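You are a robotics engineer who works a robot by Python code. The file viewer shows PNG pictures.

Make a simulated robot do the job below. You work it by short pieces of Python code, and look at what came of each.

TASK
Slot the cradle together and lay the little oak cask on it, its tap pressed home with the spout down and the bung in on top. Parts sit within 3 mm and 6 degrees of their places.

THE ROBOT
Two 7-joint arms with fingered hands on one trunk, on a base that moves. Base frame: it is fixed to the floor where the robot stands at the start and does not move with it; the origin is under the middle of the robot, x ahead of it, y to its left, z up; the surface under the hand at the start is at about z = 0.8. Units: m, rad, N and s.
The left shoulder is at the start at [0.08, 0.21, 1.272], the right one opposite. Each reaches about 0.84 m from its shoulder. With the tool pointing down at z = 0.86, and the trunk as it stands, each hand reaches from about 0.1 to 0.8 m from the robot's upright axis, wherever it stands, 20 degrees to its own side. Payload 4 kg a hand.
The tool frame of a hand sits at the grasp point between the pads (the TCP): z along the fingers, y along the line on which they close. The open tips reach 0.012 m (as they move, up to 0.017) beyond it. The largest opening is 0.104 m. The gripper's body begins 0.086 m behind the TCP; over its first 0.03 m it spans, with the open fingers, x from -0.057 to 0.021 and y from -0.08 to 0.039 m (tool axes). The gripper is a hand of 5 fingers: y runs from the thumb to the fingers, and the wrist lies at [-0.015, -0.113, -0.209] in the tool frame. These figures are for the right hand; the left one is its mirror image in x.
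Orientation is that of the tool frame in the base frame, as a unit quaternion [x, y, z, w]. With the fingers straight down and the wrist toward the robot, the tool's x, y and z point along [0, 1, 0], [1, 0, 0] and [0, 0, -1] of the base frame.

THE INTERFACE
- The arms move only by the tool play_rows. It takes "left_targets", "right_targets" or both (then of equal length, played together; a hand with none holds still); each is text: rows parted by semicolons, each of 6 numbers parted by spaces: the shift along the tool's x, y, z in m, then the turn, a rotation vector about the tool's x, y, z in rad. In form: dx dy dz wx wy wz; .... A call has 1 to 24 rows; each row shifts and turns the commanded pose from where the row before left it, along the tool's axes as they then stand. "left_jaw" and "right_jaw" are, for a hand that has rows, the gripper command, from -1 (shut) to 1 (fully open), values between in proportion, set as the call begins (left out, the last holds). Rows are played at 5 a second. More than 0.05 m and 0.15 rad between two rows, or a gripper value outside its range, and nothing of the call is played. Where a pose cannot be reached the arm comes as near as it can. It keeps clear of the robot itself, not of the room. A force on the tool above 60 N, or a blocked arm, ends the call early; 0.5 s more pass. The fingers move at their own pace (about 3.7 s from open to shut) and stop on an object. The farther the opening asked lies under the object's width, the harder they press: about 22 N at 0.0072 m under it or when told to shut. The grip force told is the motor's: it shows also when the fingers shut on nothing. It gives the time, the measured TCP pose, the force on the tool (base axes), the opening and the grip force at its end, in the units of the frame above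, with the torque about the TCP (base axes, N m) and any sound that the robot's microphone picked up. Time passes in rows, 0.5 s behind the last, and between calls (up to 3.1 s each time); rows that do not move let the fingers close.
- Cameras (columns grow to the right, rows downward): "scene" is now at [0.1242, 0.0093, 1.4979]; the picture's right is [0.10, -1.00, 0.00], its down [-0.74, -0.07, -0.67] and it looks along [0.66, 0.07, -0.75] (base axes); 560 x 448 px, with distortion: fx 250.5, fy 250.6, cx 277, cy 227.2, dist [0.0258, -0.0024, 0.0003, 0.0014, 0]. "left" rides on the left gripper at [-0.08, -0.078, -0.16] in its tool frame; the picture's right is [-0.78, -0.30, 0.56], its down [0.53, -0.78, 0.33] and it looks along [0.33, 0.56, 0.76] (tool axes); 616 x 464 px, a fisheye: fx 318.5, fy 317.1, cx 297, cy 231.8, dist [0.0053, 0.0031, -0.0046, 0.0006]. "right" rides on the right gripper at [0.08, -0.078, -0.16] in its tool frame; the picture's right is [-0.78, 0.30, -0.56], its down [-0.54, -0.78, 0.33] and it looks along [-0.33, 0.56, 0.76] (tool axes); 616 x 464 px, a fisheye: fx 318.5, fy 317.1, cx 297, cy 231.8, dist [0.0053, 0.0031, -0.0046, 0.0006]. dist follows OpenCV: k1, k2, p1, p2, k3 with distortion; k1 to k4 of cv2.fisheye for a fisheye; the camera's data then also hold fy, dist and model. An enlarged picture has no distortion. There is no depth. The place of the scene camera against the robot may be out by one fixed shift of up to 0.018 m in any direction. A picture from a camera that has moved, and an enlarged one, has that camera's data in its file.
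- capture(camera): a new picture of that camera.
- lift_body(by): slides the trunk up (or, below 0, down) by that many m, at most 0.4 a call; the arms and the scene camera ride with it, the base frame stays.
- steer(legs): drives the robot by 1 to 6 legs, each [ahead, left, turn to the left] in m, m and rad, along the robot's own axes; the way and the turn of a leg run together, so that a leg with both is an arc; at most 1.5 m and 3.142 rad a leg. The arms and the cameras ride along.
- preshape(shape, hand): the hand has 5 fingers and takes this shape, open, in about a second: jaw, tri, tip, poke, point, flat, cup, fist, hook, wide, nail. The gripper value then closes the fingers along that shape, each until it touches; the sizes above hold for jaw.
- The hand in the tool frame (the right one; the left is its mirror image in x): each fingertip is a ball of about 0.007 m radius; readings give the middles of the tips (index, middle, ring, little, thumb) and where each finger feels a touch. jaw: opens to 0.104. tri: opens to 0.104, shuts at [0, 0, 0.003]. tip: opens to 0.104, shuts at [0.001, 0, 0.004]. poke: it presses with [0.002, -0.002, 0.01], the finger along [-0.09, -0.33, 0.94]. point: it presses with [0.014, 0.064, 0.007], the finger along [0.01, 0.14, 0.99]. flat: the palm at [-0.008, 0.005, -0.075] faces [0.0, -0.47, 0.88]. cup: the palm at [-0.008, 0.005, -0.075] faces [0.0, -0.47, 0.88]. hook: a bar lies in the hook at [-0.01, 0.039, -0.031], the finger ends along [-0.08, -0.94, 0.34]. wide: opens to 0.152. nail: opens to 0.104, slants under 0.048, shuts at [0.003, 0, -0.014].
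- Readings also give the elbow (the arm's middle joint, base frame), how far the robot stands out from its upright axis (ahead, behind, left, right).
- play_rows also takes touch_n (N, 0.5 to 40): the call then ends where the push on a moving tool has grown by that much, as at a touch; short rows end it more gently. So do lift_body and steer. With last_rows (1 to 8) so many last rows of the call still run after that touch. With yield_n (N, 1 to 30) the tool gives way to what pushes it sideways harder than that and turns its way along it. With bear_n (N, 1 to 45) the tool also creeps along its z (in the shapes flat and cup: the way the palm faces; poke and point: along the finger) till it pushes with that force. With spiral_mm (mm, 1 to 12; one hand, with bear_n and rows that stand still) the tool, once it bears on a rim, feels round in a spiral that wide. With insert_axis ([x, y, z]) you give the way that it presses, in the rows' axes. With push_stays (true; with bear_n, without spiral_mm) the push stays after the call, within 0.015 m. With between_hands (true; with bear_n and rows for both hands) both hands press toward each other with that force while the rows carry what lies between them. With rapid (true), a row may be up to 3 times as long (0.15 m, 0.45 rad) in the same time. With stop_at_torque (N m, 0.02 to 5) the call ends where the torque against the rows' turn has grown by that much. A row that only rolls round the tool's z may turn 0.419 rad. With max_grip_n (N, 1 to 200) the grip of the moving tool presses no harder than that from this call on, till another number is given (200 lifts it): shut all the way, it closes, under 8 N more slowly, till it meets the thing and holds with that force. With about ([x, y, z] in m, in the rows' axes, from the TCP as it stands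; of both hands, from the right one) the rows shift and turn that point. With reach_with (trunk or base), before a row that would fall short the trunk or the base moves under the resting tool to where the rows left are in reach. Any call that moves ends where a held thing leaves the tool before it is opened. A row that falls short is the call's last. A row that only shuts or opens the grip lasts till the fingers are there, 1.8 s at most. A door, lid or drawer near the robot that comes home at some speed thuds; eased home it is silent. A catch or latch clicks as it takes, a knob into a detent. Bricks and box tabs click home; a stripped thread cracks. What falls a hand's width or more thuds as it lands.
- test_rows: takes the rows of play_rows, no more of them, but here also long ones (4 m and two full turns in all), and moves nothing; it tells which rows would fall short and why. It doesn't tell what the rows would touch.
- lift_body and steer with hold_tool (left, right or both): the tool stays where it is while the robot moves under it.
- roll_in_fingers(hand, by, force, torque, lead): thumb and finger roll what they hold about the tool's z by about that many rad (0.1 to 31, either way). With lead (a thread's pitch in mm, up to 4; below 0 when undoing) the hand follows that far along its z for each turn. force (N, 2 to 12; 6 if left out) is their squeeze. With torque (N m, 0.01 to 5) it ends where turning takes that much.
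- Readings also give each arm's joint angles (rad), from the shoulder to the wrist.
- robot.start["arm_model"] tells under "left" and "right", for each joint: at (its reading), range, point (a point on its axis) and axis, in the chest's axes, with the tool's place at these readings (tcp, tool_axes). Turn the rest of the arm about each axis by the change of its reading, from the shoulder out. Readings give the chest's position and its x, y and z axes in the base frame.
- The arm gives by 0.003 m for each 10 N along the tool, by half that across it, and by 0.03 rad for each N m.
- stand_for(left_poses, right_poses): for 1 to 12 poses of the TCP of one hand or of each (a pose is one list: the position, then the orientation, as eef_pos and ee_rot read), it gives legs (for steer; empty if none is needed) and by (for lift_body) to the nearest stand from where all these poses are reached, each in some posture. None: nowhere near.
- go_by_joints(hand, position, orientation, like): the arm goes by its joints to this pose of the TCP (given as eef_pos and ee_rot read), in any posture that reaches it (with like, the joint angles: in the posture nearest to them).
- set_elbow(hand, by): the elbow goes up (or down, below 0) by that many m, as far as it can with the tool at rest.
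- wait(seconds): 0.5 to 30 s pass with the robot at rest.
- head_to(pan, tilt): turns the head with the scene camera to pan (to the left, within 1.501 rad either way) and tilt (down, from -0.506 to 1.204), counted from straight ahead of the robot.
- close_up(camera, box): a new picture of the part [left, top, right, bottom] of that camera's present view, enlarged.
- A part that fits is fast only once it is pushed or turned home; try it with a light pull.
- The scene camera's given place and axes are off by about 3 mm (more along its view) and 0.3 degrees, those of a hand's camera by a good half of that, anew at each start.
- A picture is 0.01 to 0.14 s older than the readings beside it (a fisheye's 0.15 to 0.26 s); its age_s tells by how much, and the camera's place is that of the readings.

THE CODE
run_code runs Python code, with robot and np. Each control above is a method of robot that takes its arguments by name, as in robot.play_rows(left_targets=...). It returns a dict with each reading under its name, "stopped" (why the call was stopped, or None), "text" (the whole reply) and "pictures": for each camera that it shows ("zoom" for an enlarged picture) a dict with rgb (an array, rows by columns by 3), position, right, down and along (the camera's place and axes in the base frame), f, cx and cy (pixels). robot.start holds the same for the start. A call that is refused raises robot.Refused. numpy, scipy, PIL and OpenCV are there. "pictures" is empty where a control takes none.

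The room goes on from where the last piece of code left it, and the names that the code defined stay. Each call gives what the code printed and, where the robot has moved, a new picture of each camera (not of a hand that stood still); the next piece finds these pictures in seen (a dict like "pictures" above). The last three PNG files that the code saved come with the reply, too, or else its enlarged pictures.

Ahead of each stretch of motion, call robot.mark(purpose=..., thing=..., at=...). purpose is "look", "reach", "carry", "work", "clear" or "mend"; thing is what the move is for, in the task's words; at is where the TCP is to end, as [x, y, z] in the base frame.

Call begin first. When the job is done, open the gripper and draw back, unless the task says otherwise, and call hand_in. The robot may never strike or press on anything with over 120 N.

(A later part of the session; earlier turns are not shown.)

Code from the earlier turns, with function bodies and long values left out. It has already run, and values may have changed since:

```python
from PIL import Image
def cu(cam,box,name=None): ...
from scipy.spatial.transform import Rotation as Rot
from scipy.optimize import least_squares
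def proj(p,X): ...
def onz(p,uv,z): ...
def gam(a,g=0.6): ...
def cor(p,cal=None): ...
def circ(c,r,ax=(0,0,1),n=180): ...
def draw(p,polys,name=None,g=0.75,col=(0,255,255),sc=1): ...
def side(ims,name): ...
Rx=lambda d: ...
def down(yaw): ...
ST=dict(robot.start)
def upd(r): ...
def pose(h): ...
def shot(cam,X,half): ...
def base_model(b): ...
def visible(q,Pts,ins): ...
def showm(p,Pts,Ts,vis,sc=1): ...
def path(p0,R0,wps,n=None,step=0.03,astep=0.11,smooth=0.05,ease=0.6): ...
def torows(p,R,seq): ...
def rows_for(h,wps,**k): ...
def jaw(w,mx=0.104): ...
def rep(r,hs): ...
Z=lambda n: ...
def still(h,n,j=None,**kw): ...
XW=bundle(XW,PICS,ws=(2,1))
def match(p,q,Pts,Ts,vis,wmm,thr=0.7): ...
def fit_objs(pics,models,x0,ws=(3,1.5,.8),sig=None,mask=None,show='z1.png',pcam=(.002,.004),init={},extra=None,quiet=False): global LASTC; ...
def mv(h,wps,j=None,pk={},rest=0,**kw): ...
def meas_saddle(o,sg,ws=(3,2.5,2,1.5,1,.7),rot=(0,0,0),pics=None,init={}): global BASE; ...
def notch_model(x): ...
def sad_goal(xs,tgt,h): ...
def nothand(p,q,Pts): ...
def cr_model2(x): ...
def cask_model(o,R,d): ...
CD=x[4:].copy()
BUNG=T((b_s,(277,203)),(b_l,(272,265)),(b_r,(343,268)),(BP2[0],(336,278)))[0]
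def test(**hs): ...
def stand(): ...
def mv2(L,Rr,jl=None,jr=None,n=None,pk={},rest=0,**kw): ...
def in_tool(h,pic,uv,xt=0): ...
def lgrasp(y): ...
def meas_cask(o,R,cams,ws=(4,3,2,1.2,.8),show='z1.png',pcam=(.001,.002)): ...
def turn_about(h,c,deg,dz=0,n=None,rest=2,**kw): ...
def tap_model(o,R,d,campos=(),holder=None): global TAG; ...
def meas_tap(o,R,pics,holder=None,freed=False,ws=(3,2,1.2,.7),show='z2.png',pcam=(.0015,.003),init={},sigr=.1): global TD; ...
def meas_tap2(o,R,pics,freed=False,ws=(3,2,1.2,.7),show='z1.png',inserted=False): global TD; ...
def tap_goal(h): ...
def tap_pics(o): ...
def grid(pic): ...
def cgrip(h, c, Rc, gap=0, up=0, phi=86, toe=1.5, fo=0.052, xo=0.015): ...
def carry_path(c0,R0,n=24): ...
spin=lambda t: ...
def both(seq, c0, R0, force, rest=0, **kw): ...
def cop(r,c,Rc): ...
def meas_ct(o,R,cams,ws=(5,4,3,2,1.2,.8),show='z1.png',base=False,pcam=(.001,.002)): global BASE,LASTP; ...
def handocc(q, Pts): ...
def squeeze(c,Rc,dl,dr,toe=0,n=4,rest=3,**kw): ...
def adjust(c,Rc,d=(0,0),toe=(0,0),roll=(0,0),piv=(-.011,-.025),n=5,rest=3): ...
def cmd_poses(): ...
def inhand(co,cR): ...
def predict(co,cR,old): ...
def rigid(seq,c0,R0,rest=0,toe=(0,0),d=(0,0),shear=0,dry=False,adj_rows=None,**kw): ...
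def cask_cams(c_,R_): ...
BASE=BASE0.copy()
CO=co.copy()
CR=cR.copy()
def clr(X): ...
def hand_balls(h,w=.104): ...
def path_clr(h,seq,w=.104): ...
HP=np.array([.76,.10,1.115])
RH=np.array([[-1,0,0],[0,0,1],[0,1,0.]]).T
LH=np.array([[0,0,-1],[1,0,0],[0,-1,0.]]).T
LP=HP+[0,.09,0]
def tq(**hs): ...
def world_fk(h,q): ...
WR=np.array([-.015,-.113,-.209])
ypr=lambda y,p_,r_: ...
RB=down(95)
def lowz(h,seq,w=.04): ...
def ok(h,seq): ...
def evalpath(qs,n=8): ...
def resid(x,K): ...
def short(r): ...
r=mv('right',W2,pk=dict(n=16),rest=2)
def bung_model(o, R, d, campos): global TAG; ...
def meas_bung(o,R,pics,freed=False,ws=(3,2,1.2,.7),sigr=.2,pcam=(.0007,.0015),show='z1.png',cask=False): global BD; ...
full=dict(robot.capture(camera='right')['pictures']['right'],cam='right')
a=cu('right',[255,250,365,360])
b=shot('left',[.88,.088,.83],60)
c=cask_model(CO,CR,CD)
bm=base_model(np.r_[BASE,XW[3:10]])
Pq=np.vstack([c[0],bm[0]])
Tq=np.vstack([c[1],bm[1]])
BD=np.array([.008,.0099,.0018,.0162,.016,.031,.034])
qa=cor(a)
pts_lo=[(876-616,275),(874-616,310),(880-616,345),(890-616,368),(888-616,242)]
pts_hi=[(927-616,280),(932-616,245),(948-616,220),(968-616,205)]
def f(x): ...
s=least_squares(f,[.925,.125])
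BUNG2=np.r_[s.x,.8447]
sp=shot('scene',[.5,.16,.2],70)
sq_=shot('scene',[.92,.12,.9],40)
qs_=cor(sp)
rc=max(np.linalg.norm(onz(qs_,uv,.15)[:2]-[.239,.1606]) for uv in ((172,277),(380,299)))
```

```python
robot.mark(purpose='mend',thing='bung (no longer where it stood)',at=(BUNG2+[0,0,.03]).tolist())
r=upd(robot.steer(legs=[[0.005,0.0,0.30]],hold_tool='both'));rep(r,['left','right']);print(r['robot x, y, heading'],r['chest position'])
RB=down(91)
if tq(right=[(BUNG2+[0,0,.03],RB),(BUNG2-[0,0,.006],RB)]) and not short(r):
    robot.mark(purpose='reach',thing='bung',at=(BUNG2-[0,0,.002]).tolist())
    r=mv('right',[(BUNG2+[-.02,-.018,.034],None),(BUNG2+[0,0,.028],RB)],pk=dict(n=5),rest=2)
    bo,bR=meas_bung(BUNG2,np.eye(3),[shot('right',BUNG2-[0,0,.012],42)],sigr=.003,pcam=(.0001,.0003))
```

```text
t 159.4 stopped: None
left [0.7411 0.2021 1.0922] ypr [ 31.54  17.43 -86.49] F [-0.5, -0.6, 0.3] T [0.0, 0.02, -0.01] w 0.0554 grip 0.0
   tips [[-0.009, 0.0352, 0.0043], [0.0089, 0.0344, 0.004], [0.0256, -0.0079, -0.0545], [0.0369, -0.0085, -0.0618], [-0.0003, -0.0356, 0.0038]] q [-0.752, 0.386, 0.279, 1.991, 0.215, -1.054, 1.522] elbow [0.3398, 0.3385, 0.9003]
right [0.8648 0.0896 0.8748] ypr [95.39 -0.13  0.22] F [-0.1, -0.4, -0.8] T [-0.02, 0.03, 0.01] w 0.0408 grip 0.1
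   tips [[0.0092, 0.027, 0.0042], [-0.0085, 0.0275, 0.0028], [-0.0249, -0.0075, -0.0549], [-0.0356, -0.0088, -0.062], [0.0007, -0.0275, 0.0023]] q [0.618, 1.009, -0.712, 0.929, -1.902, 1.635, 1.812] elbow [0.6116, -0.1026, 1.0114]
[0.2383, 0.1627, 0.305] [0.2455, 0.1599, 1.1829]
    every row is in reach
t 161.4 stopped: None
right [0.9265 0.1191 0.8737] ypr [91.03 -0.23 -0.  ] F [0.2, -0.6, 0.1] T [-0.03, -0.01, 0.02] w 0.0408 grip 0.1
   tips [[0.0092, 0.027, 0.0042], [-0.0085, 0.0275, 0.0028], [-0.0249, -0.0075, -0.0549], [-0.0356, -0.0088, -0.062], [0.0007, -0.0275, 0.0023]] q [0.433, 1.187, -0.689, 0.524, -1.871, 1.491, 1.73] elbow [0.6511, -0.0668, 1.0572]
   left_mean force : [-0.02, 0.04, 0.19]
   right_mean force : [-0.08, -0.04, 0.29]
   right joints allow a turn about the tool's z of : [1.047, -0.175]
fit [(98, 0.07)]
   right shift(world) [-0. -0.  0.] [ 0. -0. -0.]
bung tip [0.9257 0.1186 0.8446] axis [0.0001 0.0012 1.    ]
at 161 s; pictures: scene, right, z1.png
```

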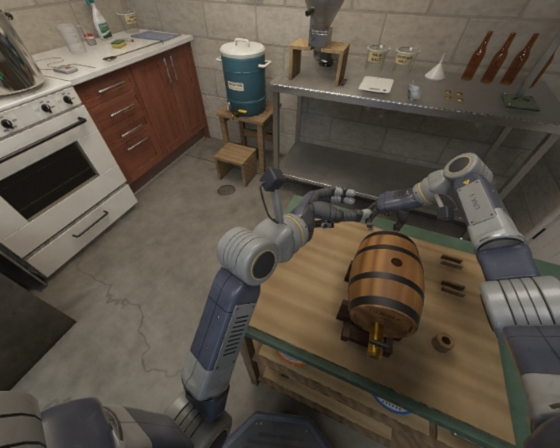

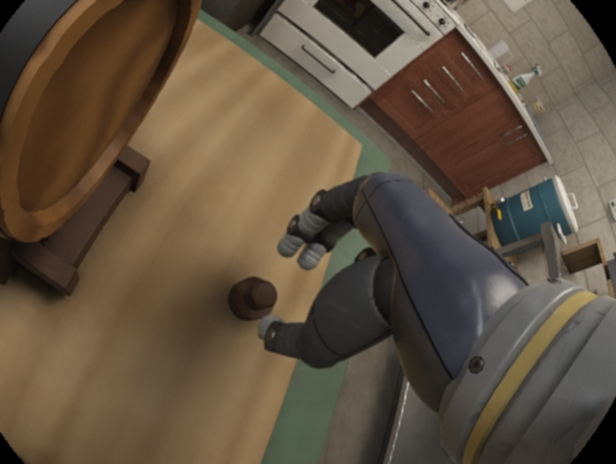

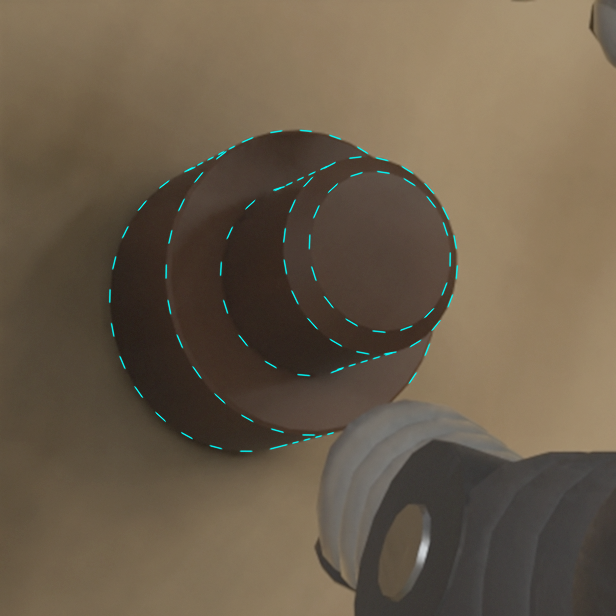

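```python
g=np.array([bo[0],bo[1]+.0005,.8410])
r=mv('right',[(g+[0,0,.015],None),(g,None)],j=jaw(.032),pk=dict(n=5),touch_n=2.5,rest=2)
bo2,_=meas_bung(bo,np.eye(3),[shot('right',bo-[0,0,.01],50)],sigr=.003,pcam=(.0001,.0003),show='z0.png')
p,R=pose('right');print(p-bo2)
if not short(r) and np.linalg.norm((p-g)[:2])<.0025 and abs(p[2]-g[2])<.0015 and np.linalg.norm(bo2-bo)<.002:
    r=still('right',4,j=-1,max_grip_n=8)
    bo,bR=meas_bung(bo2,np.eye(3),[shot('right',bo-[0,0,.01],50)],pcam=(.0001,.0003))
```

```text
t 163.3 stopped: None
right [0.9265 0.1187 0.8405] ypr [91.03 -0.23 -0.  ] F [0.3, 0.2, 0.8] T [0.0, 0.02, -0.02] w 0.0315 grip 0.0
   tips [[0.0093, 0.023, 0.0039], [-0.0097, 0.0229, 0.0039], [-0.0246, -0.0073, -0.055], [-0.0356, -0.0088, -0.062], [-0.0004, -0.0237, 0.0028]] q [0.412, 1.162, -0.695, 0.449, -1.866, 1.433, 1.66] elbow [0.646, -0.0595, 1.0494]
   left_mean force : [-0.07, 0.0, -0.13]
   right_mean force : [0.6, 0.13, -0.15]
   right joints allow a turn about the tool's z of : [1.047, -0.175]
fit [(88, 0.1)]
   right shift(world) [-0.  0.  0.] [0. 0. 0.]
bung tip [0.9269 0.1157 0.8434] axis [-0.0003  0.0009  1.    ]
[-0.0004  0.003  -0.0029]
at 163 s; pictures: scene, right, z0.png
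```

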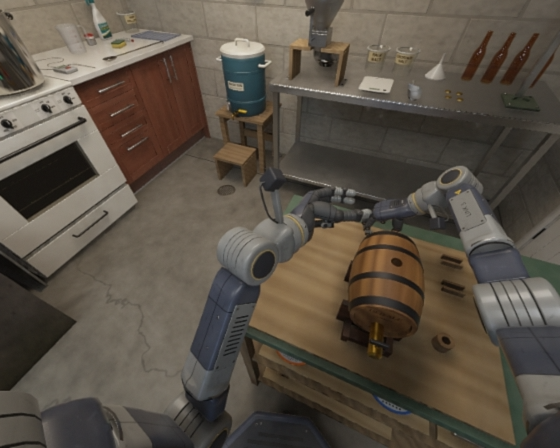

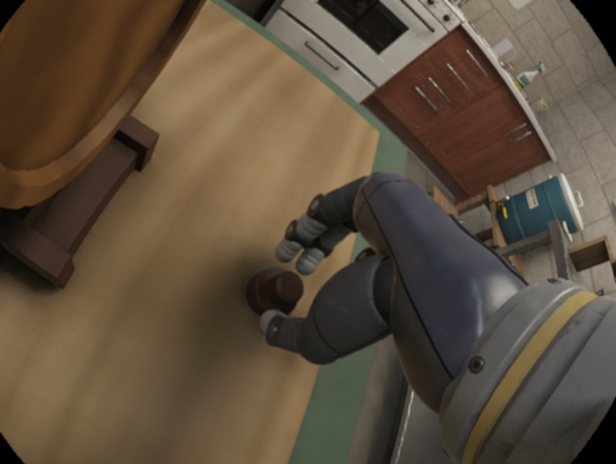

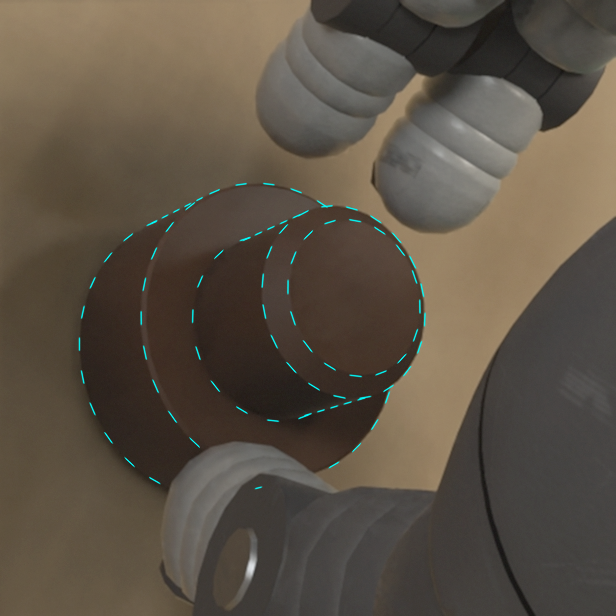

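```python
import inspect
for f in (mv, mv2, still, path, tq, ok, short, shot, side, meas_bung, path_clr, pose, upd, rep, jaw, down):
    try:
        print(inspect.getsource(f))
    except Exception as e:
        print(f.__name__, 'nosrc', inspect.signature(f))
print(pose('right'), pose('left'))
print(HP, RH, LP, LH, BD)
a=shot('right',np.array([0.926,0.117,0.835]),0.05); b=shot('scene',np.array([0.926,0.117,0.835]),0.08)
side([a['rgb'],b['rgb']],'v.png')
```

```text
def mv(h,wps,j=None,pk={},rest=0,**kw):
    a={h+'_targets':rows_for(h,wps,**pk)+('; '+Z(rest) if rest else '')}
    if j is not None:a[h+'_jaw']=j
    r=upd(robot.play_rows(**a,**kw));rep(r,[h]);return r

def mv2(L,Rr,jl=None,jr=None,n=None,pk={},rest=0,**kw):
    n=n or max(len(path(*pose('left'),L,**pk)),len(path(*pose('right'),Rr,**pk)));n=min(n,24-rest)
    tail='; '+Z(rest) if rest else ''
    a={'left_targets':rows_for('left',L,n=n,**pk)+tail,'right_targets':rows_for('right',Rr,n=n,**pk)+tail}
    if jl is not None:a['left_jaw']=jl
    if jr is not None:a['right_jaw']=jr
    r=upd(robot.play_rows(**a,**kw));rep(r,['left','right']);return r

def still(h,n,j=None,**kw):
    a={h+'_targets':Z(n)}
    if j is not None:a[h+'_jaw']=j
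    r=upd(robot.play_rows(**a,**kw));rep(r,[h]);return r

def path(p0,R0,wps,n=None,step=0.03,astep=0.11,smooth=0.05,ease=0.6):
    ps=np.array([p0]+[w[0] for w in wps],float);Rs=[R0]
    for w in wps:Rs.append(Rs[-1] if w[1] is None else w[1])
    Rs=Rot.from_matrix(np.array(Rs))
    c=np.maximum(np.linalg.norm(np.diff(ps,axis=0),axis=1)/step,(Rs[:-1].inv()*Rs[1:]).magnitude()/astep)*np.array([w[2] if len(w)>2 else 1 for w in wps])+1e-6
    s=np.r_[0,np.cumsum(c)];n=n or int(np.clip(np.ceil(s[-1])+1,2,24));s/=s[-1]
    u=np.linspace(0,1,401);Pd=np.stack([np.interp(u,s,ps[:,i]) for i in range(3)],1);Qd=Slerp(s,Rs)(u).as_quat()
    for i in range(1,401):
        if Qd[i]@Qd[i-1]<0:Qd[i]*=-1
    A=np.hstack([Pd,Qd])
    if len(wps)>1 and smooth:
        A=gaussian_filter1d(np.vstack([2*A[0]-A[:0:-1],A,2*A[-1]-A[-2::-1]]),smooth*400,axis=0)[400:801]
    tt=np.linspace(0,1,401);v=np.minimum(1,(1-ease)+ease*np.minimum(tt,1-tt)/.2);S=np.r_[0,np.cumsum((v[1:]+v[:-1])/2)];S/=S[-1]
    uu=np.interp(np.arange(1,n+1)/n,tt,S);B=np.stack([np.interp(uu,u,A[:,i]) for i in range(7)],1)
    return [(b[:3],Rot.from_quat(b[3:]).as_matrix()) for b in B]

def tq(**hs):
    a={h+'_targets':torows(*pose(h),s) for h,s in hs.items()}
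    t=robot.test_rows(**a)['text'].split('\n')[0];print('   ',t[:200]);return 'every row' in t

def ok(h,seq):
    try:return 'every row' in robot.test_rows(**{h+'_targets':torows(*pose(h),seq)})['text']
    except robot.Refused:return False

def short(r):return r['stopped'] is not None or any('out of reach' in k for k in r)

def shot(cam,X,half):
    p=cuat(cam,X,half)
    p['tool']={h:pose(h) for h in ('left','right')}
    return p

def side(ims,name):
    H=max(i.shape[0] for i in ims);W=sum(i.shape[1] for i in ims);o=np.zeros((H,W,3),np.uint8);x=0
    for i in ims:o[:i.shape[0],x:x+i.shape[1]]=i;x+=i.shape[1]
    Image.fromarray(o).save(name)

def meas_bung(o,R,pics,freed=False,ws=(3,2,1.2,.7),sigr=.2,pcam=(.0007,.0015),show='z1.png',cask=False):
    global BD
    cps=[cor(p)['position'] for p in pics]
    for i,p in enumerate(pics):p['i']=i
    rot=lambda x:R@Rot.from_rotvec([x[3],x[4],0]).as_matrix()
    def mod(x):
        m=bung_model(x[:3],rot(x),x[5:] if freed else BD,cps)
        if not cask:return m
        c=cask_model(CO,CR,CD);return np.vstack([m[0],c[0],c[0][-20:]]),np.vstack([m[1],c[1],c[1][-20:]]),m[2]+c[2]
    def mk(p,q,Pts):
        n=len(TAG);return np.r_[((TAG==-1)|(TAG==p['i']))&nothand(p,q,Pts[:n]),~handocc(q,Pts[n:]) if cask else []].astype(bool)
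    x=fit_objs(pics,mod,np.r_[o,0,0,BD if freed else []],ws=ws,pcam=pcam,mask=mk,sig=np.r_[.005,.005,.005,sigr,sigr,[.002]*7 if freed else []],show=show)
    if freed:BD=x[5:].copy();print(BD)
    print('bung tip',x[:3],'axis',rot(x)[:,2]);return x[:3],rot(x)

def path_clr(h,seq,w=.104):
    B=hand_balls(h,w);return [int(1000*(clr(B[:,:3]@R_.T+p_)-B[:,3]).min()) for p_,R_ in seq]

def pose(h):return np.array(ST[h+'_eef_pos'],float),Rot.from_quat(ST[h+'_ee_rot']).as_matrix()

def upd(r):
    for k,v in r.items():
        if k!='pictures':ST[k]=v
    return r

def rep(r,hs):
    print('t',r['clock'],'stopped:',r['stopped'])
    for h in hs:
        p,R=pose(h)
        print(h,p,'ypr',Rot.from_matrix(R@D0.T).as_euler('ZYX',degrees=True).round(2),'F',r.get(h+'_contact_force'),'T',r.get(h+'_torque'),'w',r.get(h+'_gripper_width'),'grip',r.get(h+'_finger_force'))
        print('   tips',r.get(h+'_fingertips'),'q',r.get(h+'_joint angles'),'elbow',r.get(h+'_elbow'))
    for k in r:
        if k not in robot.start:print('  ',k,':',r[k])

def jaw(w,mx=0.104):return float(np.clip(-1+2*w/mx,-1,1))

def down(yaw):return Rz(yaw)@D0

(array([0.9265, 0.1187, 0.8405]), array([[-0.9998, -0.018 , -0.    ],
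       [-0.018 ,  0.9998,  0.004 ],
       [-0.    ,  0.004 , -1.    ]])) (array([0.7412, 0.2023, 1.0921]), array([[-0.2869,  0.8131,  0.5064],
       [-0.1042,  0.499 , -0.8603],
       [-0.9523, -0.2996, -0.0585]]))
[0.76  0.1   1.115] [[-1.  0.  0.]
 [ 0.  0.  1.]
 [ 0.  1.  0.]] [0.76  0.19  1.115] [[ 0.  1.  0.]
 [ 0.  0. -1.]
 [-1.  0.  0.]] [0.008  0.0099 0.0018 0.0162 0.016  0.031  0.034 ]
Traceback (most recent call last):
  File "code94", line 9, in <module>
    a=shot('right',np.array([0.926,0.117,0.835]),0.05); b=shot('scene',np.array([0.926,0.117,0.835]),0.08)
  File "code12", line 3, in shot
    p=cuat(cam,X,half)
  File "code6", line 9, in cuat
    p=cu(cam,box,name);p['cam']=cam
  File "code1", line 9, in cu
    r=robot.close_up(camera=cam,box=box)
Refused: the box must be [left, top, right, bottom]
at 163 s; pictures: none, as the robot has not moved
```

```python
a=robot.capture(camera='right')['pictures']['right']; b=robot.capture(camera='scene')['pictures']['scene']; c=robot.capture(camera='left')['pictures']['left']
side([a['rgb'],b['rgb'],c['rgb']],'v.png')
```

```text
at 163 s; pictures: v.png
```

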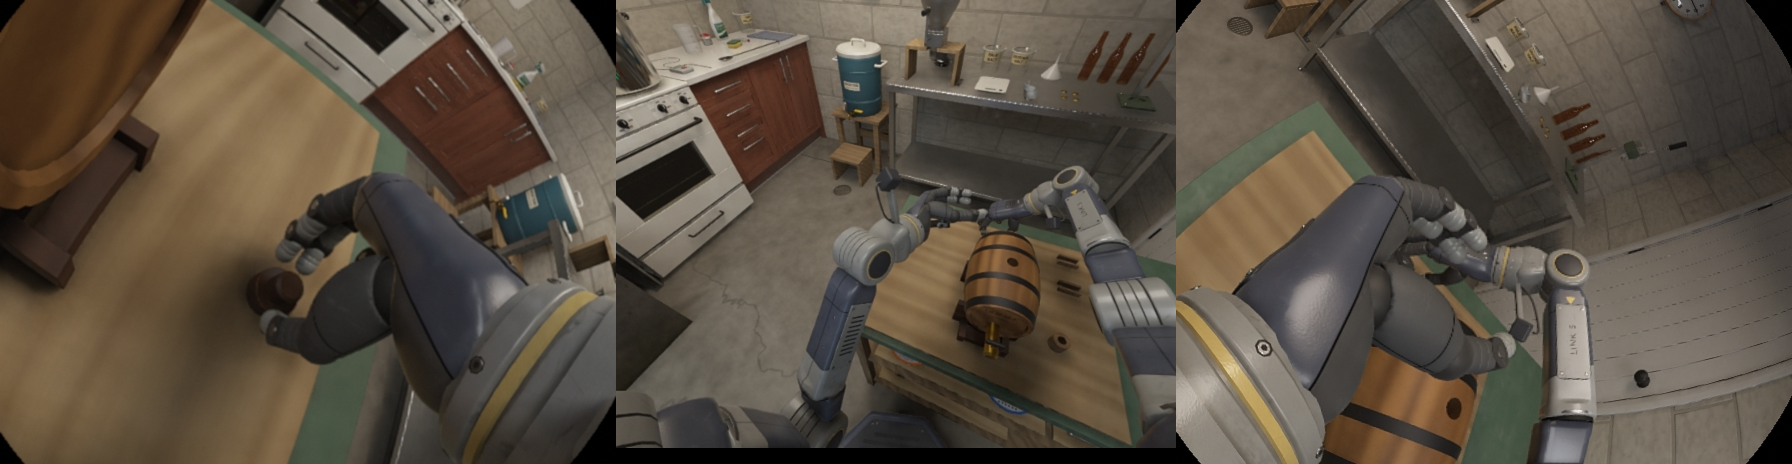

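```python
a=shot('right',np.array([0.926,0.117,0.835]),60)
Image.fromarray(gam(a['rgb'])).save('v.png')
print(bo2)
Rup=np.eye(3)
o_,R_=meas_bung(bo2,Rup,[a],sigr=0.001)
print(ST['right_fingertips'], ST['right_gripper_width'])
```

```text
[0.9269 0.1157 0.8434]
fit [(88, 0.12)]
   right shift(world) [ 0.  0. -0.] [0.2 0.  0. ]
bung tip [0.9268 0.1157 0.8435] axis [-0.      0.0001  1.    ]
[[0.0093, 0.023, 0.0039], [-0.0097, 0.0229, 0.0039], [-0.0246, -0.0073, -0.055], [-0.0356, -0.0088, -0.062], [-0.0004, -0.0237, 0.0028]] 0.0315
at 163 s; pictures: v.png, z1.png
```

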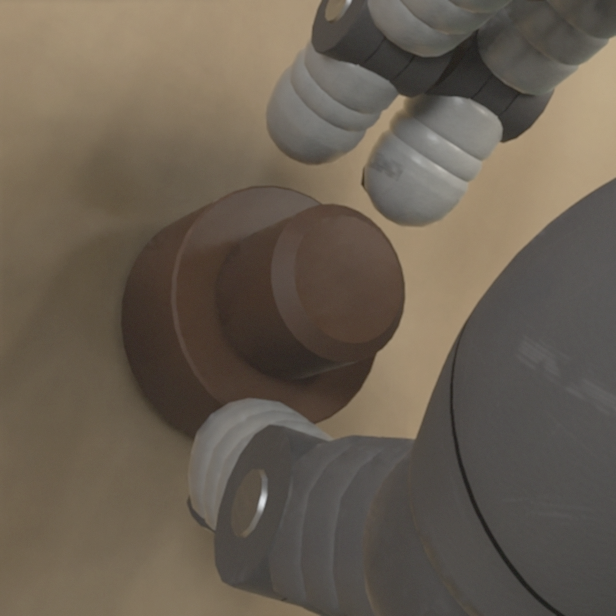

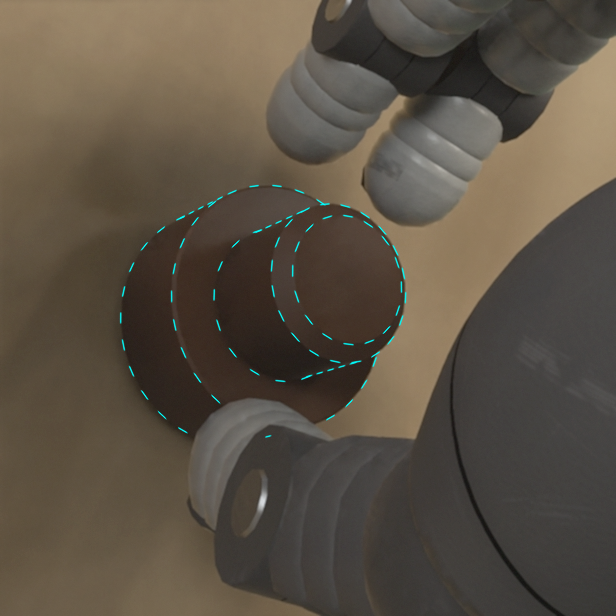

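```python
p,R=pose('right')
tgt=p+np.array([0.0002,-0.0035,0.0003])
robot.mark(purpose='reach',thing='bung',at=list(tgt))
r=mv('right',[(tgt,None)],j=-1,pk=dict(n=2),rest=6,max_grip_n=8)
print(r['text'])
a=shot('right',np.array([0.926,0.117,0.835]),60)
o_,R_=meas_bung(bo2,np.eye(3),[a],sigr=0.1)
```

```text
t 165.4 stopped: None
right [0.9277 0.1141 0.8414] ypr [91.03 -0.23 -0.  ] F [0.9, -0.4, 0.3] T [0.03, 0.0, -0.01] w 0.0132 grip 6.7
   tips [[0.0086, 0.0108, 0.0036], [-0.0094, 0.0123, 0.0032], [-0.0251, -0.0069, -0.064], [-0.0372, -0.0072, -0.0688], [0.0004, -0.0166, 0.0035]] q [0.419, 1.162, -0.695, 0.45, -1.866, 1.438, 1.656] elbow [0.6455, -0.0594, 1.0525]
   left_mean force : [-0.09, -0.11, 0.1]
   right_mean force : [0.05, -0.02, 0.66]
   right_touch : [[0.0047, 0.0112, 0.0104], [-0.0066, 0.0062, 0.0022], None, None, [-0.0008, -0.0119, 0.0036]]
   right joints allow a turn about the tool's z of : [1.047, -0.175]
clock: 165.4
left_eef_pos: [0.7411, 0.2022, 1.0921]
left_ee_rot: [0.261, 0.679, -0.427, 0.537]
left_contact_force: [0.2, -1.2, 0.1]
left_mean force: [-0.09, -0.11, 0.1]
left_torque: [0.01, 0.03, -0.02]
left_gripper_width: 0.0554
left_finger_force: 0.0
left_shape: tri
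left_fingertips: [[-0.009, 0.0352, 0.0043], [0.0089, 0.0344, 0.004], [0.0256, -0.0079, -0.0545], [0.0369, -0.0085, -0.0618], [-0.0003, -0.0356, 0.0038]]
left_joint angles: [-0.752, 0.386, 0.279, 1.993, 0.215, -1.054, 1.522]
left_elbow: [0.3398, 0.3385, 0.9003]
right_eef_pos: [0.9277, 0.1141, 0.8414]
right_ee_rot: [-0.009, 1.0, 0.002, 0.0]
right_contact_force: [0.9, -0.4, 0.3]
right_mean force: [0.05, -0.02, 0.66]
right_torque: [0.03, 0.0, -0.01]
right_gripper_width: 0.0132
right_finger_force: 6.7
right_shape: tri
right_fingertips: [[0.0086, 0.0108, 0.0036], [-0.0094, 0.0123, 0.0032], [-0.0251, -0.0069, -0.064], [-0.0372, -0.0072, -0.0688], [0.0004, -0.0166, 0.0035]]
right_touch: [[0.0047, 0.0112, 0.0104], [-0.0066, 0.0062, 0.0022], -, -, [-0.0008, -0.0119, 0.0036]]
right_joint angles: [0.419, 1.162, -0.695, 0.45, -1.866, 1.438, 1.656]
right_elbow: [0.6455, -0.0594, 1.0525]
right joints allow a turn about the tool's z of: [1.047, -0.175]
trunk travel left (down, up): [-0.559, 0.281]
robot x, y, heading: [0.2384, 0.1627, 0.305]
stands out: [0.707, 0.27, 0.3, 0.417]
chest position: [0.2456, 0.1601, 1.1829]
chest axes: [[0.9548, 0.2973, -0.0027], [-0.2973, 0.9548, 0.0009], [0.0028, -0.0001, 1.0]]
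head pan, tilt: [0.098, 0.84]
fit [(60, 0.11)]
   right shift(world) [-0.   0.1 -0. ] [0. 0. 0.]
bung tip [0.9277 0.113  0.8457] axis [-0.0065  0.035   0.9994]
at 165 s; pictures: scene, right, z1.png
```

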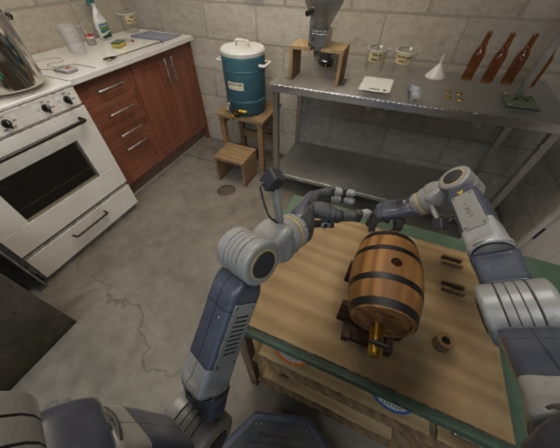

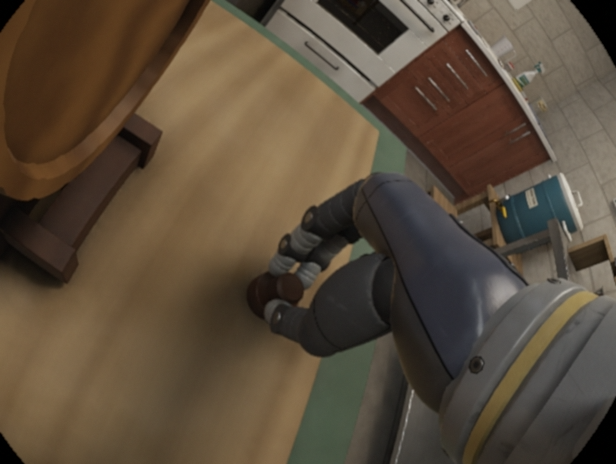

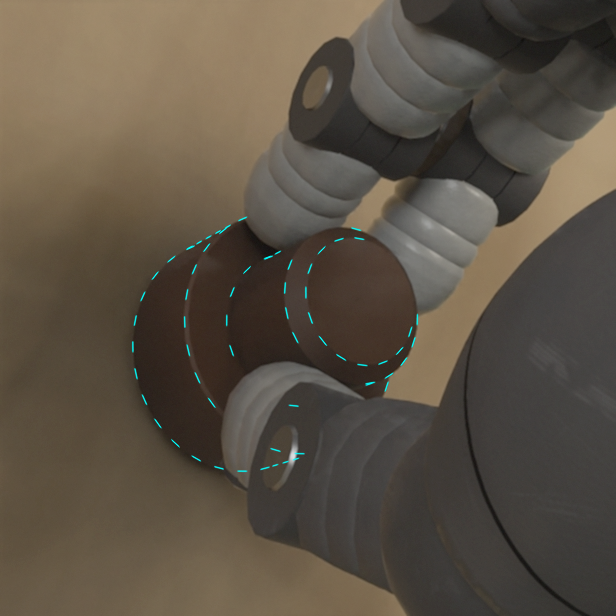

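```python
pR,RR=pose('right');pL,RL=pose('left')
wR=[(pR+[0,0,.06],None,1.5),(pR+[-0.01,0,.2],Rx(25)@down(92)),(HP,RH)]
sR=path(pR,RR,wR,n=22)
sL=path(pL,RL,[(LP,LH)],n=22)
tq(right=sR);tq(left=sL);tq(left=sL,right=sR)
print(path_clr('right',sR,0.02));print(path_clr('left',sL,0.055))
# left onwards
s2=sL[2::4]+[(LP,LH)]+path(LP,LH,[(HP+[0,.024,0],LH)],n=3)
tq(left=s2)
hole=CO+CR@[0.0722,0,0]
for yaw in (-60,-45,-30,-15,0,15,30):
    s3=s2+path(HP+[0,.024,0],LH,[(hole+[0,0,.06],down(yaw)),(hole+[0,0,.008],None)],n=14)
    print(yaw);tq(left=s3)
print(robot.start['arm_model']['left'])
```

```text
every row is in reach
    every row is in reach
    every row is in reach
[36, 43, 52, 64, 81, 100, 105, 103, 103, 103, 96, 87, 78, 72, 69, 68, 71, 76, 75, 72, 70, 68]
[103, 103, 104, 104, 105, 106, 107, 108, 108, 109, 110, 111, 111, 112, 113, 113, 114, 115, 116, 116, 117, 117]
    every row is in reach
-60
    every row is in reach
-45
    every row is in reach
-30
    every row is in reach
-15
    every row is in reach
0
    every row is in reach
15
    every row is in reach
30
    every row is in reach
{'at': [0.33563, 0.59917, -0.07976, 2.06019, 0.21904, -2.01394, -0.09495], 'range': [[-1.8675, 1.8675], [-1.15192, 2.16421], [-2.56563, 2.56563], [0.03491, 2.56563], [-2.86234, 2.86234], [-2.00713, 2.00713], [-3.00197, 3.00197]], 'point': [[0.0765, 0.2096, 0.0704], [0.0767, 0.2097, 0.0004], [0.1248, 0.2264, -0.0738], [0.221, 0.2615, -0.2582], [0.2479, 0.2646, -0.164], [0.341, 0.282, 0.0167], [0.3834, 0.282, -0.039]], 'axis': [[-0.0026, -0.0003, 1.0], [0.3294, -0.9442, 0.0006], [-0.5347, -0.186, 0.8243], [0.2663, -0.9629, -0.0445], [-0.4566, -0.0853, -0.8856], [0.0754, -0.9955, 0.057], [-0.6051, -0.0002, 0.7961]], 'slides': [False, False, False, False, False, False, False], 'tcp':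 [0.4554, 0.2671, -0.1921], 'tool_axes': [[0.0001, 1.0, 0.0004], [1.0, -0.0001, 0.0041], [0.0041, 0.0004, -1.0]]}
at 165 s; pictures: scene
```

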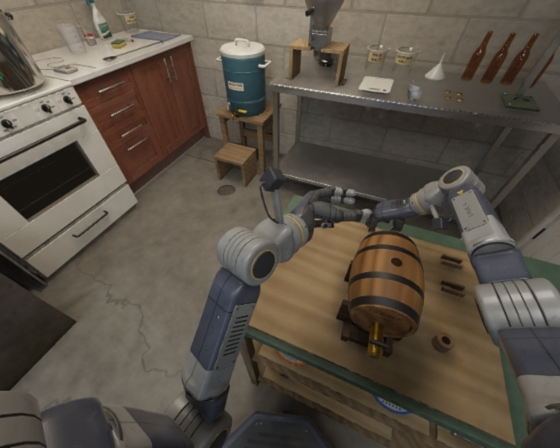

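```python
robot.mark(purpose='carry',thing='bung',at=list(HP))
r=mv2([(LP,LH)],wR,n=22,rest=2)
print(short(r), r.get('right_touch'))
p,R=pose('right')
tip0=p+R@[0,-0.001,-0.004]
Rb0=R@np.diag([1,-1,-1.])
pics=[shot('right',tip0+R[:,2]*.015,60),shot('left',tip0+R[:,2]*.015,50),shot('scene',tip0+R[:,2]*.015,45)]
side([gam(q['rgb']) for q in pics],'v.png')
```

```text
t 170.6 stopped: None
left [0.7598 0.1904 1.1167] ypr [  0.    -0.11 -90.34] F [-0.6, 0.9, -0.9] T [-0.02, 0.01, -0.02] w 0.0554 grip 0.2
   tips [[-0.009, 0.0352, 0.0043], [0.0089, 0.0344, 0.004], [0.0256, -0.0079, -0.0545], [0.0369, -0.0085, -0.0618], [-0.0003, -0.0356, 0.0038]] q [-0.459, 0.593, 0.272, 1.564, 1.127, -1.166, 0.614] elbow [0.4024, 0.3559, 0.924]
right [0.7585 0.1015 1.1138] ypr [ 44.96 -89.89  44.96] F [0.3, -0.2, -0.3] T [0.01, -0.01, 0.01] w 0.0127 grip 5.9
   tips [[0.0086, 0.0108, 0.0036], [-0.0093, 0.0109, 0.0023], [-0.0252, -0.0039, -0.0648], [-0.0373, -0.0053, -0.07], [0.0004, -0.0166, 0.0035]] q [0.555, 0.464, -0.033, 1.368, -0.88, 1.587, 1.909] elbow [0.4945, -0.0465, 0.9069]
   left_mean force : [0.03, -0.13, 0.28]
   right_mean force : [-0.16, 0.11, -0.2]
   right_touch : [[0.0064, 0.0088, 0.0054], [-0.0056, 0.0086, 0.0032], None, None, [0.0003, -0.011, 0.0044]]
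   left joints allow a turn about the tool's z of : [2.094, -2.443]
   right joints allow a turn about the tool's z of : [0.873, -5.061]
False [[0.0064, 0.0088, 0.0054], [-0.0056, 0.0086, 0.0032], None, None, [0.0003, -0.011, 0.0044]]
at 171 s; pictures: scene, right, left, v.png
```

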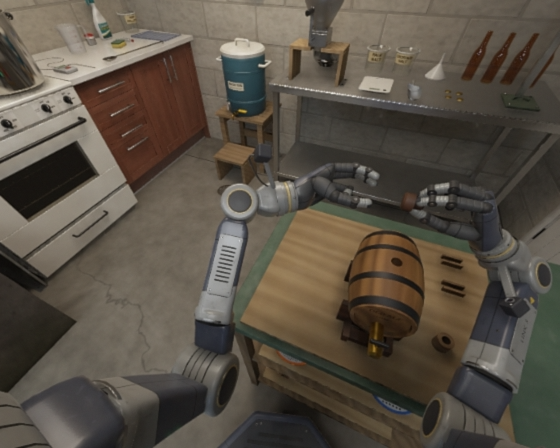

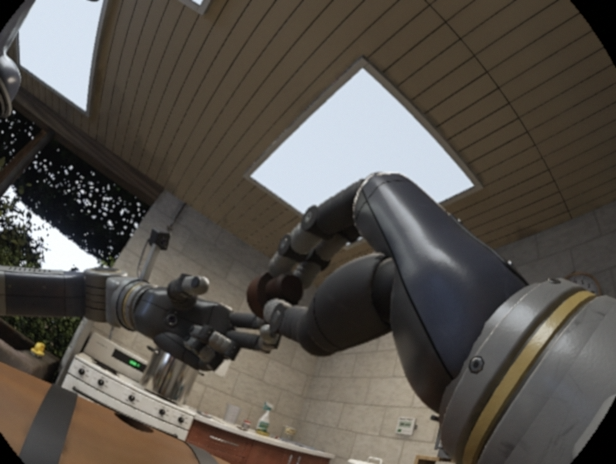

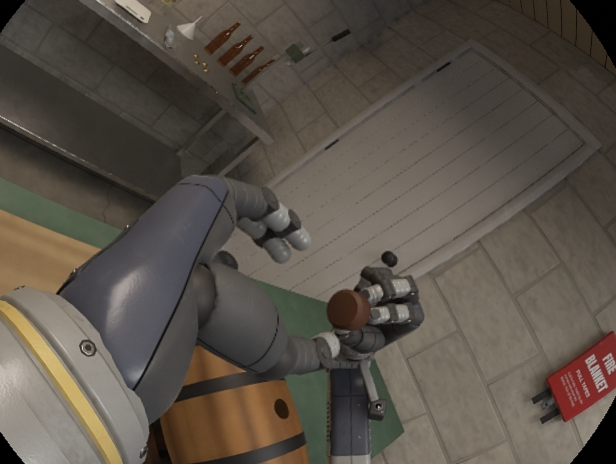

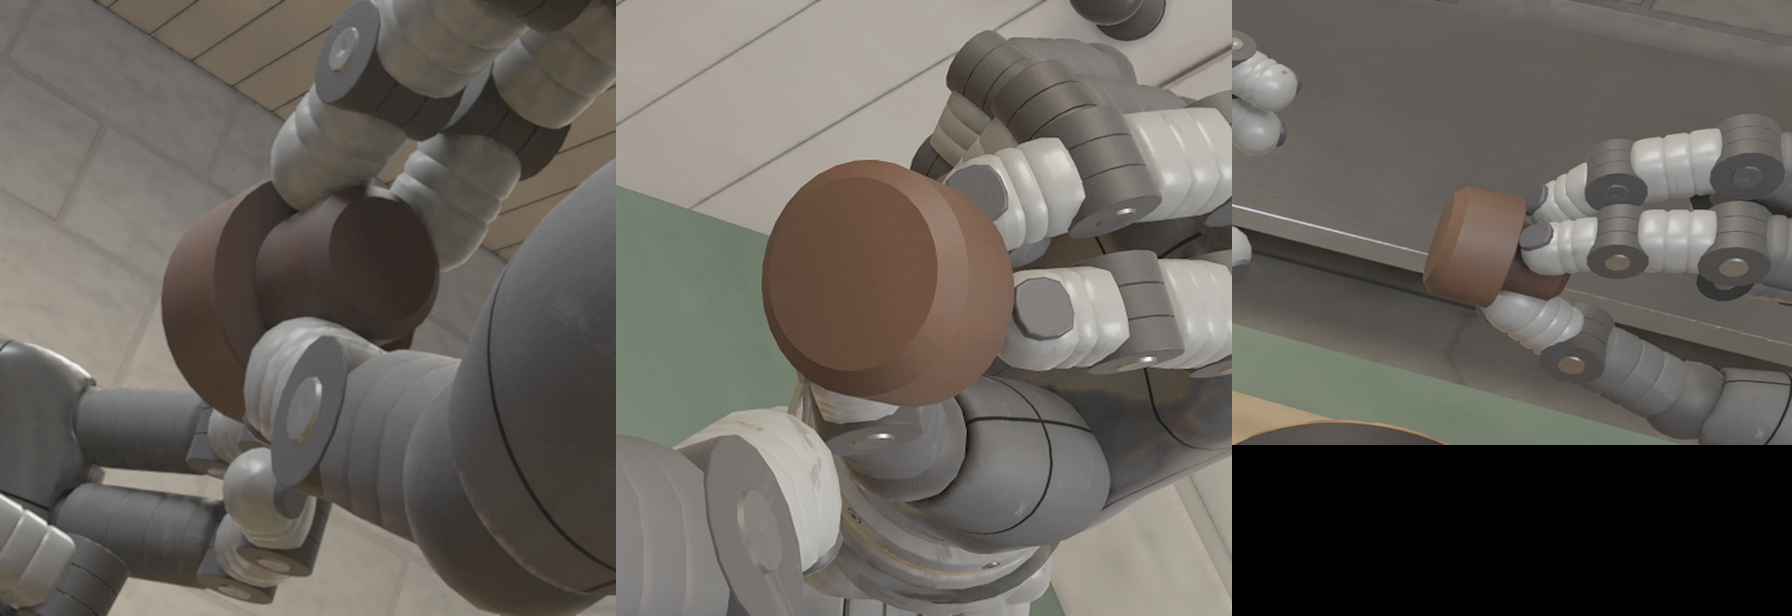

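```python
bt,bR=meas_bung(tip0,Rb0,pics,sigr=0.1,ws=(5,3,2,1.2,.7))
print('in right tool',R.T@(bt-p),R.T@bR[:,2])
```

```text
fit [(54, 0.2), (20, 0.09), (20, 0.09)]
   left shift(world) [0.3 0.4 0.1] [ 0.1 -0.1  0.6]
   right shift(world) [-0.   0.2 -0. ] [-0. -0.  0.]
   scene shift(world) [-0.2 -0.5 -0.1] [-0.8  0.6 -1.1]
bung tip [0.7589 0.0966 1.1125] axis [-0.0266 -0.9991  0.0342]
in right tool [-0.0004 -0.0013 -0.0049] [ 0.0252  0.0327 -0.9991]
at 171 s; pictures: z1.png
```

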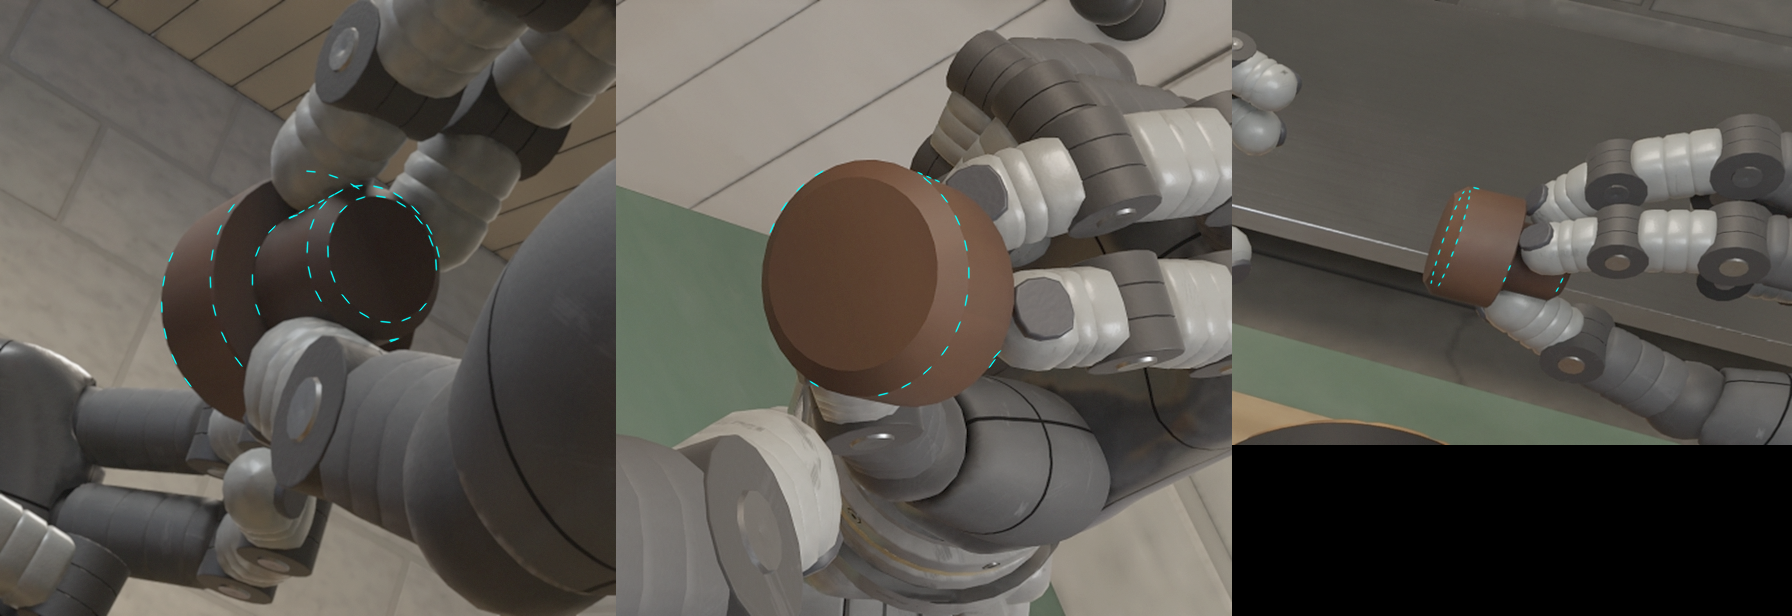

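```python
z=bR[:,2];y=np.array([1.,0,0]);y-=z*(y@z);y/=np.linalg.norm(y);RG=np.stack([np.cross(y,z),y,z],1)
PG=bt-z*0.0300-y*0.0004
tq(left=path(*pose('left'),[(PG-z*0.025,RG),(PG,RG,2)],n=6))
robot.mark(purpose='reach',thing='bung',at=list(PG))
r=mv('left',[(PG-z*0.025,RG),(PG,RG,2)],j=jaw(0.044),pk=dict(n=6),rest=1,max_grip_n=10)
pics=[shot('right',bt-z*.015,60),shot('left',bt-z*.015,60),shot('scene',bt-z*.015,45)]
bt,bR=meas_bung(bt,bR,pics,sigr=0.05)
p,R=pose('left');print('in left tool',R.T@(bt-p),R.T@bR[:,2], 'head mid',R.T@(bt-bR[:,2]*.026-p))
```

```text
every row is in reach
t 172.7 stopped: None
left [0.7592 0.1281 1.1106] ypr [ -1.49  -0.02 -91.72] F [0.3, -0.4, 0.1] T [0.01, -0.03, -0.01] w 0.0431 grip 0.1
   tips [[-0.0092, 0.0288, 0.0039], [0.0093, 0.0291, 0.0037], [0.0259, -0.0074, -0.0546], [0.0374, -0.0092, -0.0628], [-0.0003, -0.03, 0.0027]] q [-0.579, 0.588, 0.227, 1.524, 1.096, -1.016, 0.627] elbow [0.401, 0.3401, 0.9244]
   right_touch : [[0.0058, 0.008, 0.0039], [-0.0043, 0.0073, 0.0033], None, None, [0.0, -0.0109, 0.0041]]
   left joints allow a turn about the tool's z of : [1.92, -2.443]
fit [(50, 0.31), (26, 0.04), (18, 0.15)]
   left shift(world) [ 0.4  0.7 -0.6] [0.7 0.  0.5]
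   right shift(world) [-0.2 -0.2  0.6] [ 0.5 -0.3  0. ]
   scene shift(world) [-0.2 -0.5 -0. ] [-0.6  0.3 -0.9]
bung tip [0.7591 0.0965 1.1134] axis [-0.0202 -0.9992  0.0343]
in left tool [-0.0019  0.0007  0.0317] [-0.0043  0.0058  1.    ] head mid [-0.0017  0.0005  0.0057]
at 173 s; pictures: scene, right, left, z1.png
```

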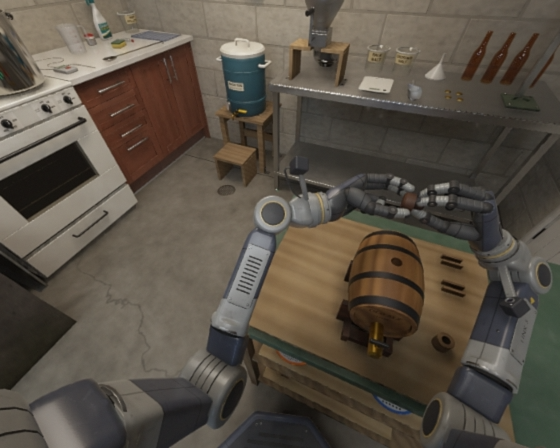

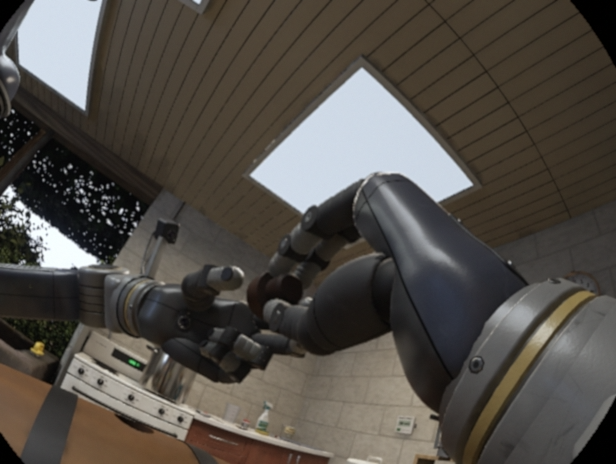

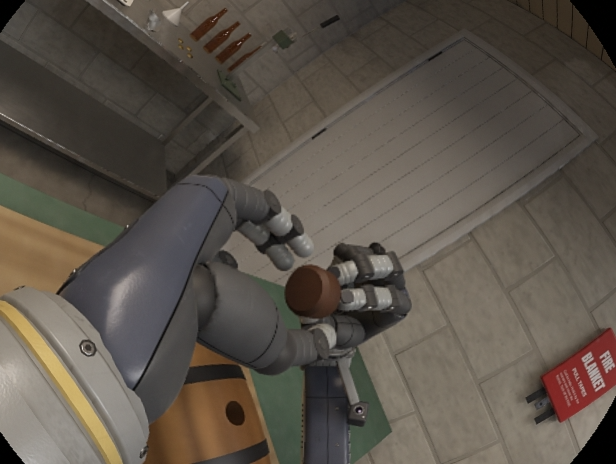

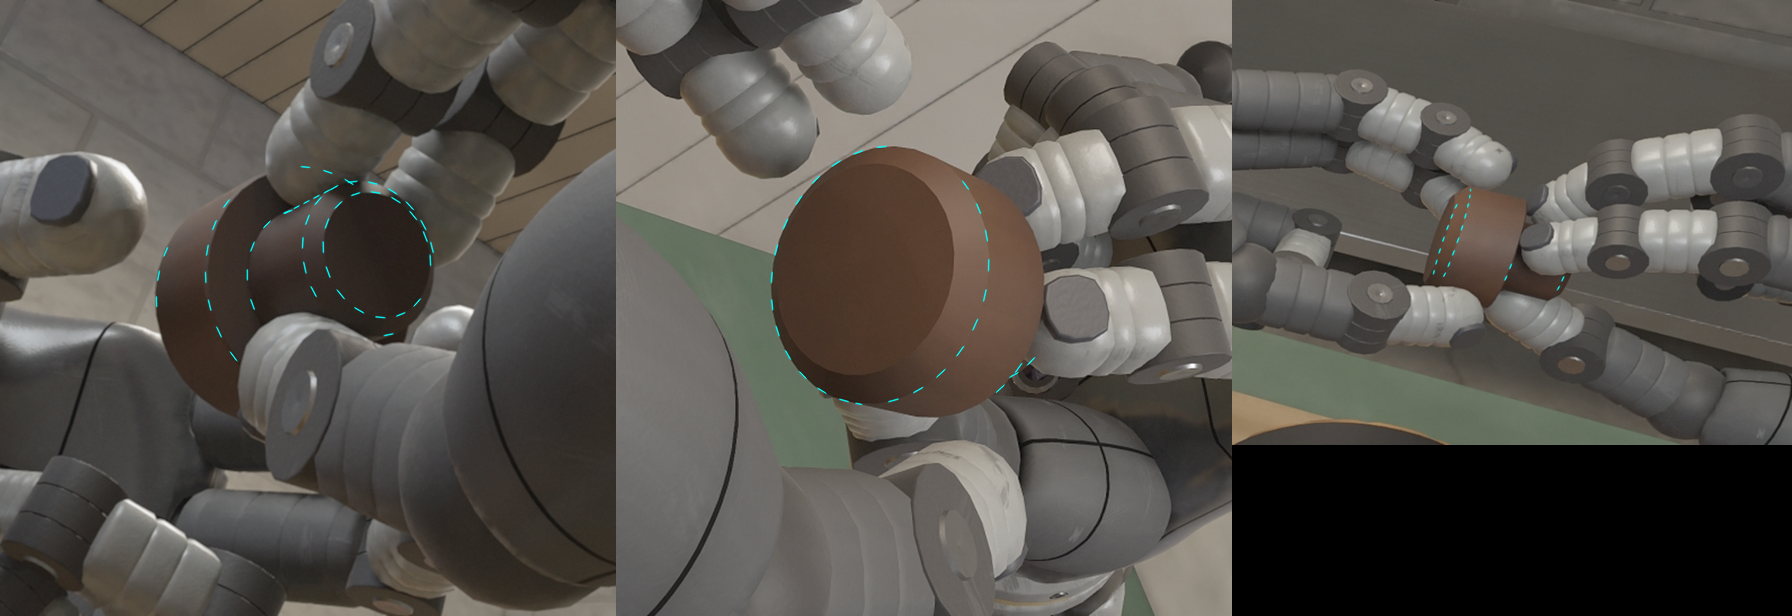

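```python
p,R=pose('left');tgt=p+R@[-0.0013,0,0.0018]
robot.mark(purpose='reach',thing='bung',at=list(tgt))
r=mv('left',[(tgt,None)],j=-1,pk=dict(n=2),rest=4,max_grip_n=12)
print(r['right_contact_force'],r['right_finger_force'],r['right_fingertips'])
pics=[shot('right',bt-z*.015,60),shot('left',bt-z*.015,60),shot('scene',bt-z*.015,45)]
bt,bR=meas_bung(bt,bR,pics,sigr=0.05)
p,R=pose('left');print('in left tool',R.T@(bt-p),R.T@bR[:,2], 'head mid',R.T@(bt-bR[:,2]*.026-p))
```

```text
t 174.4 stopped: None
left [0.7593 0.1266 1.1131] ypr [ -1.49  -0.02 -91.72] F [-0.1, 0.6, 0.0] T [0.02, 0.02, 0.0] w 0.0261 grip 9.2
   tips [[-0.0079, 0.0192, 0.0036], [0.0084, 0.0169, 0.0037], [0.0246, -0.0073, -0.059], [0.0365, -0.0077, -0.065], [0.0002, -0.0216, 0.0023]] q [-0.583, 0.59, 0.225, 1.525, 1.091, -1.014, 0.634] elbow [0.3985, 0.3397, 0.9265]
   left_mean force : [0.35, 0.38, -0.04]
   left_touch : [[-0.0072, 0.0137, 0.0032], [0.0066, 0.0144, 0.0035], None, None, [0.0001, -0.0161, 0.003]]
   right_mean force : [-0.32, -0.52, 0.02]
   right_touch : [[0.0064, 0.008, 0.006], [-0.006, 0.0081, 0.003], None, None, [0.0004, -0.0107, 0.0041]]
   left joints allow a turn about the tool's z of : [1.92, -2.443]
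[-0.7, -0.8, 1.0] 5.4 [[0.0086, 0.0108, 0.0036], [-0.0092, 0.0116, 0.0035], [-0.0252, -0.0039, -0.0648], [-0.0373, -0.0053, -0.07], [0.0004, -0.0166, 0.0035]]
fit [(53, 0.25), (23, 0.19), (14, 0.11)]
   left shift(world) [0.7 0.6 0. ] [ 0.3 -0.2  0.8]
   right shift(world) [-0.4  0.   0.1] [ 0.  -0.2  0.3]
   scene shift(world) [-0.3 -0.6 -0.1] [-0.9  0.5 -1.3]
bung tip [0.7585 0.0962 1.1129] axis [-0.0142 -0.9986  0.0512]
in left tool [ 0.0011 -0.      0.0304] [-0.0213  0.0118  0.9997] head mid [ 0.0017 -0.0003  0.0044]
at 174 s; pictures: scene, right, left, z1.png
```

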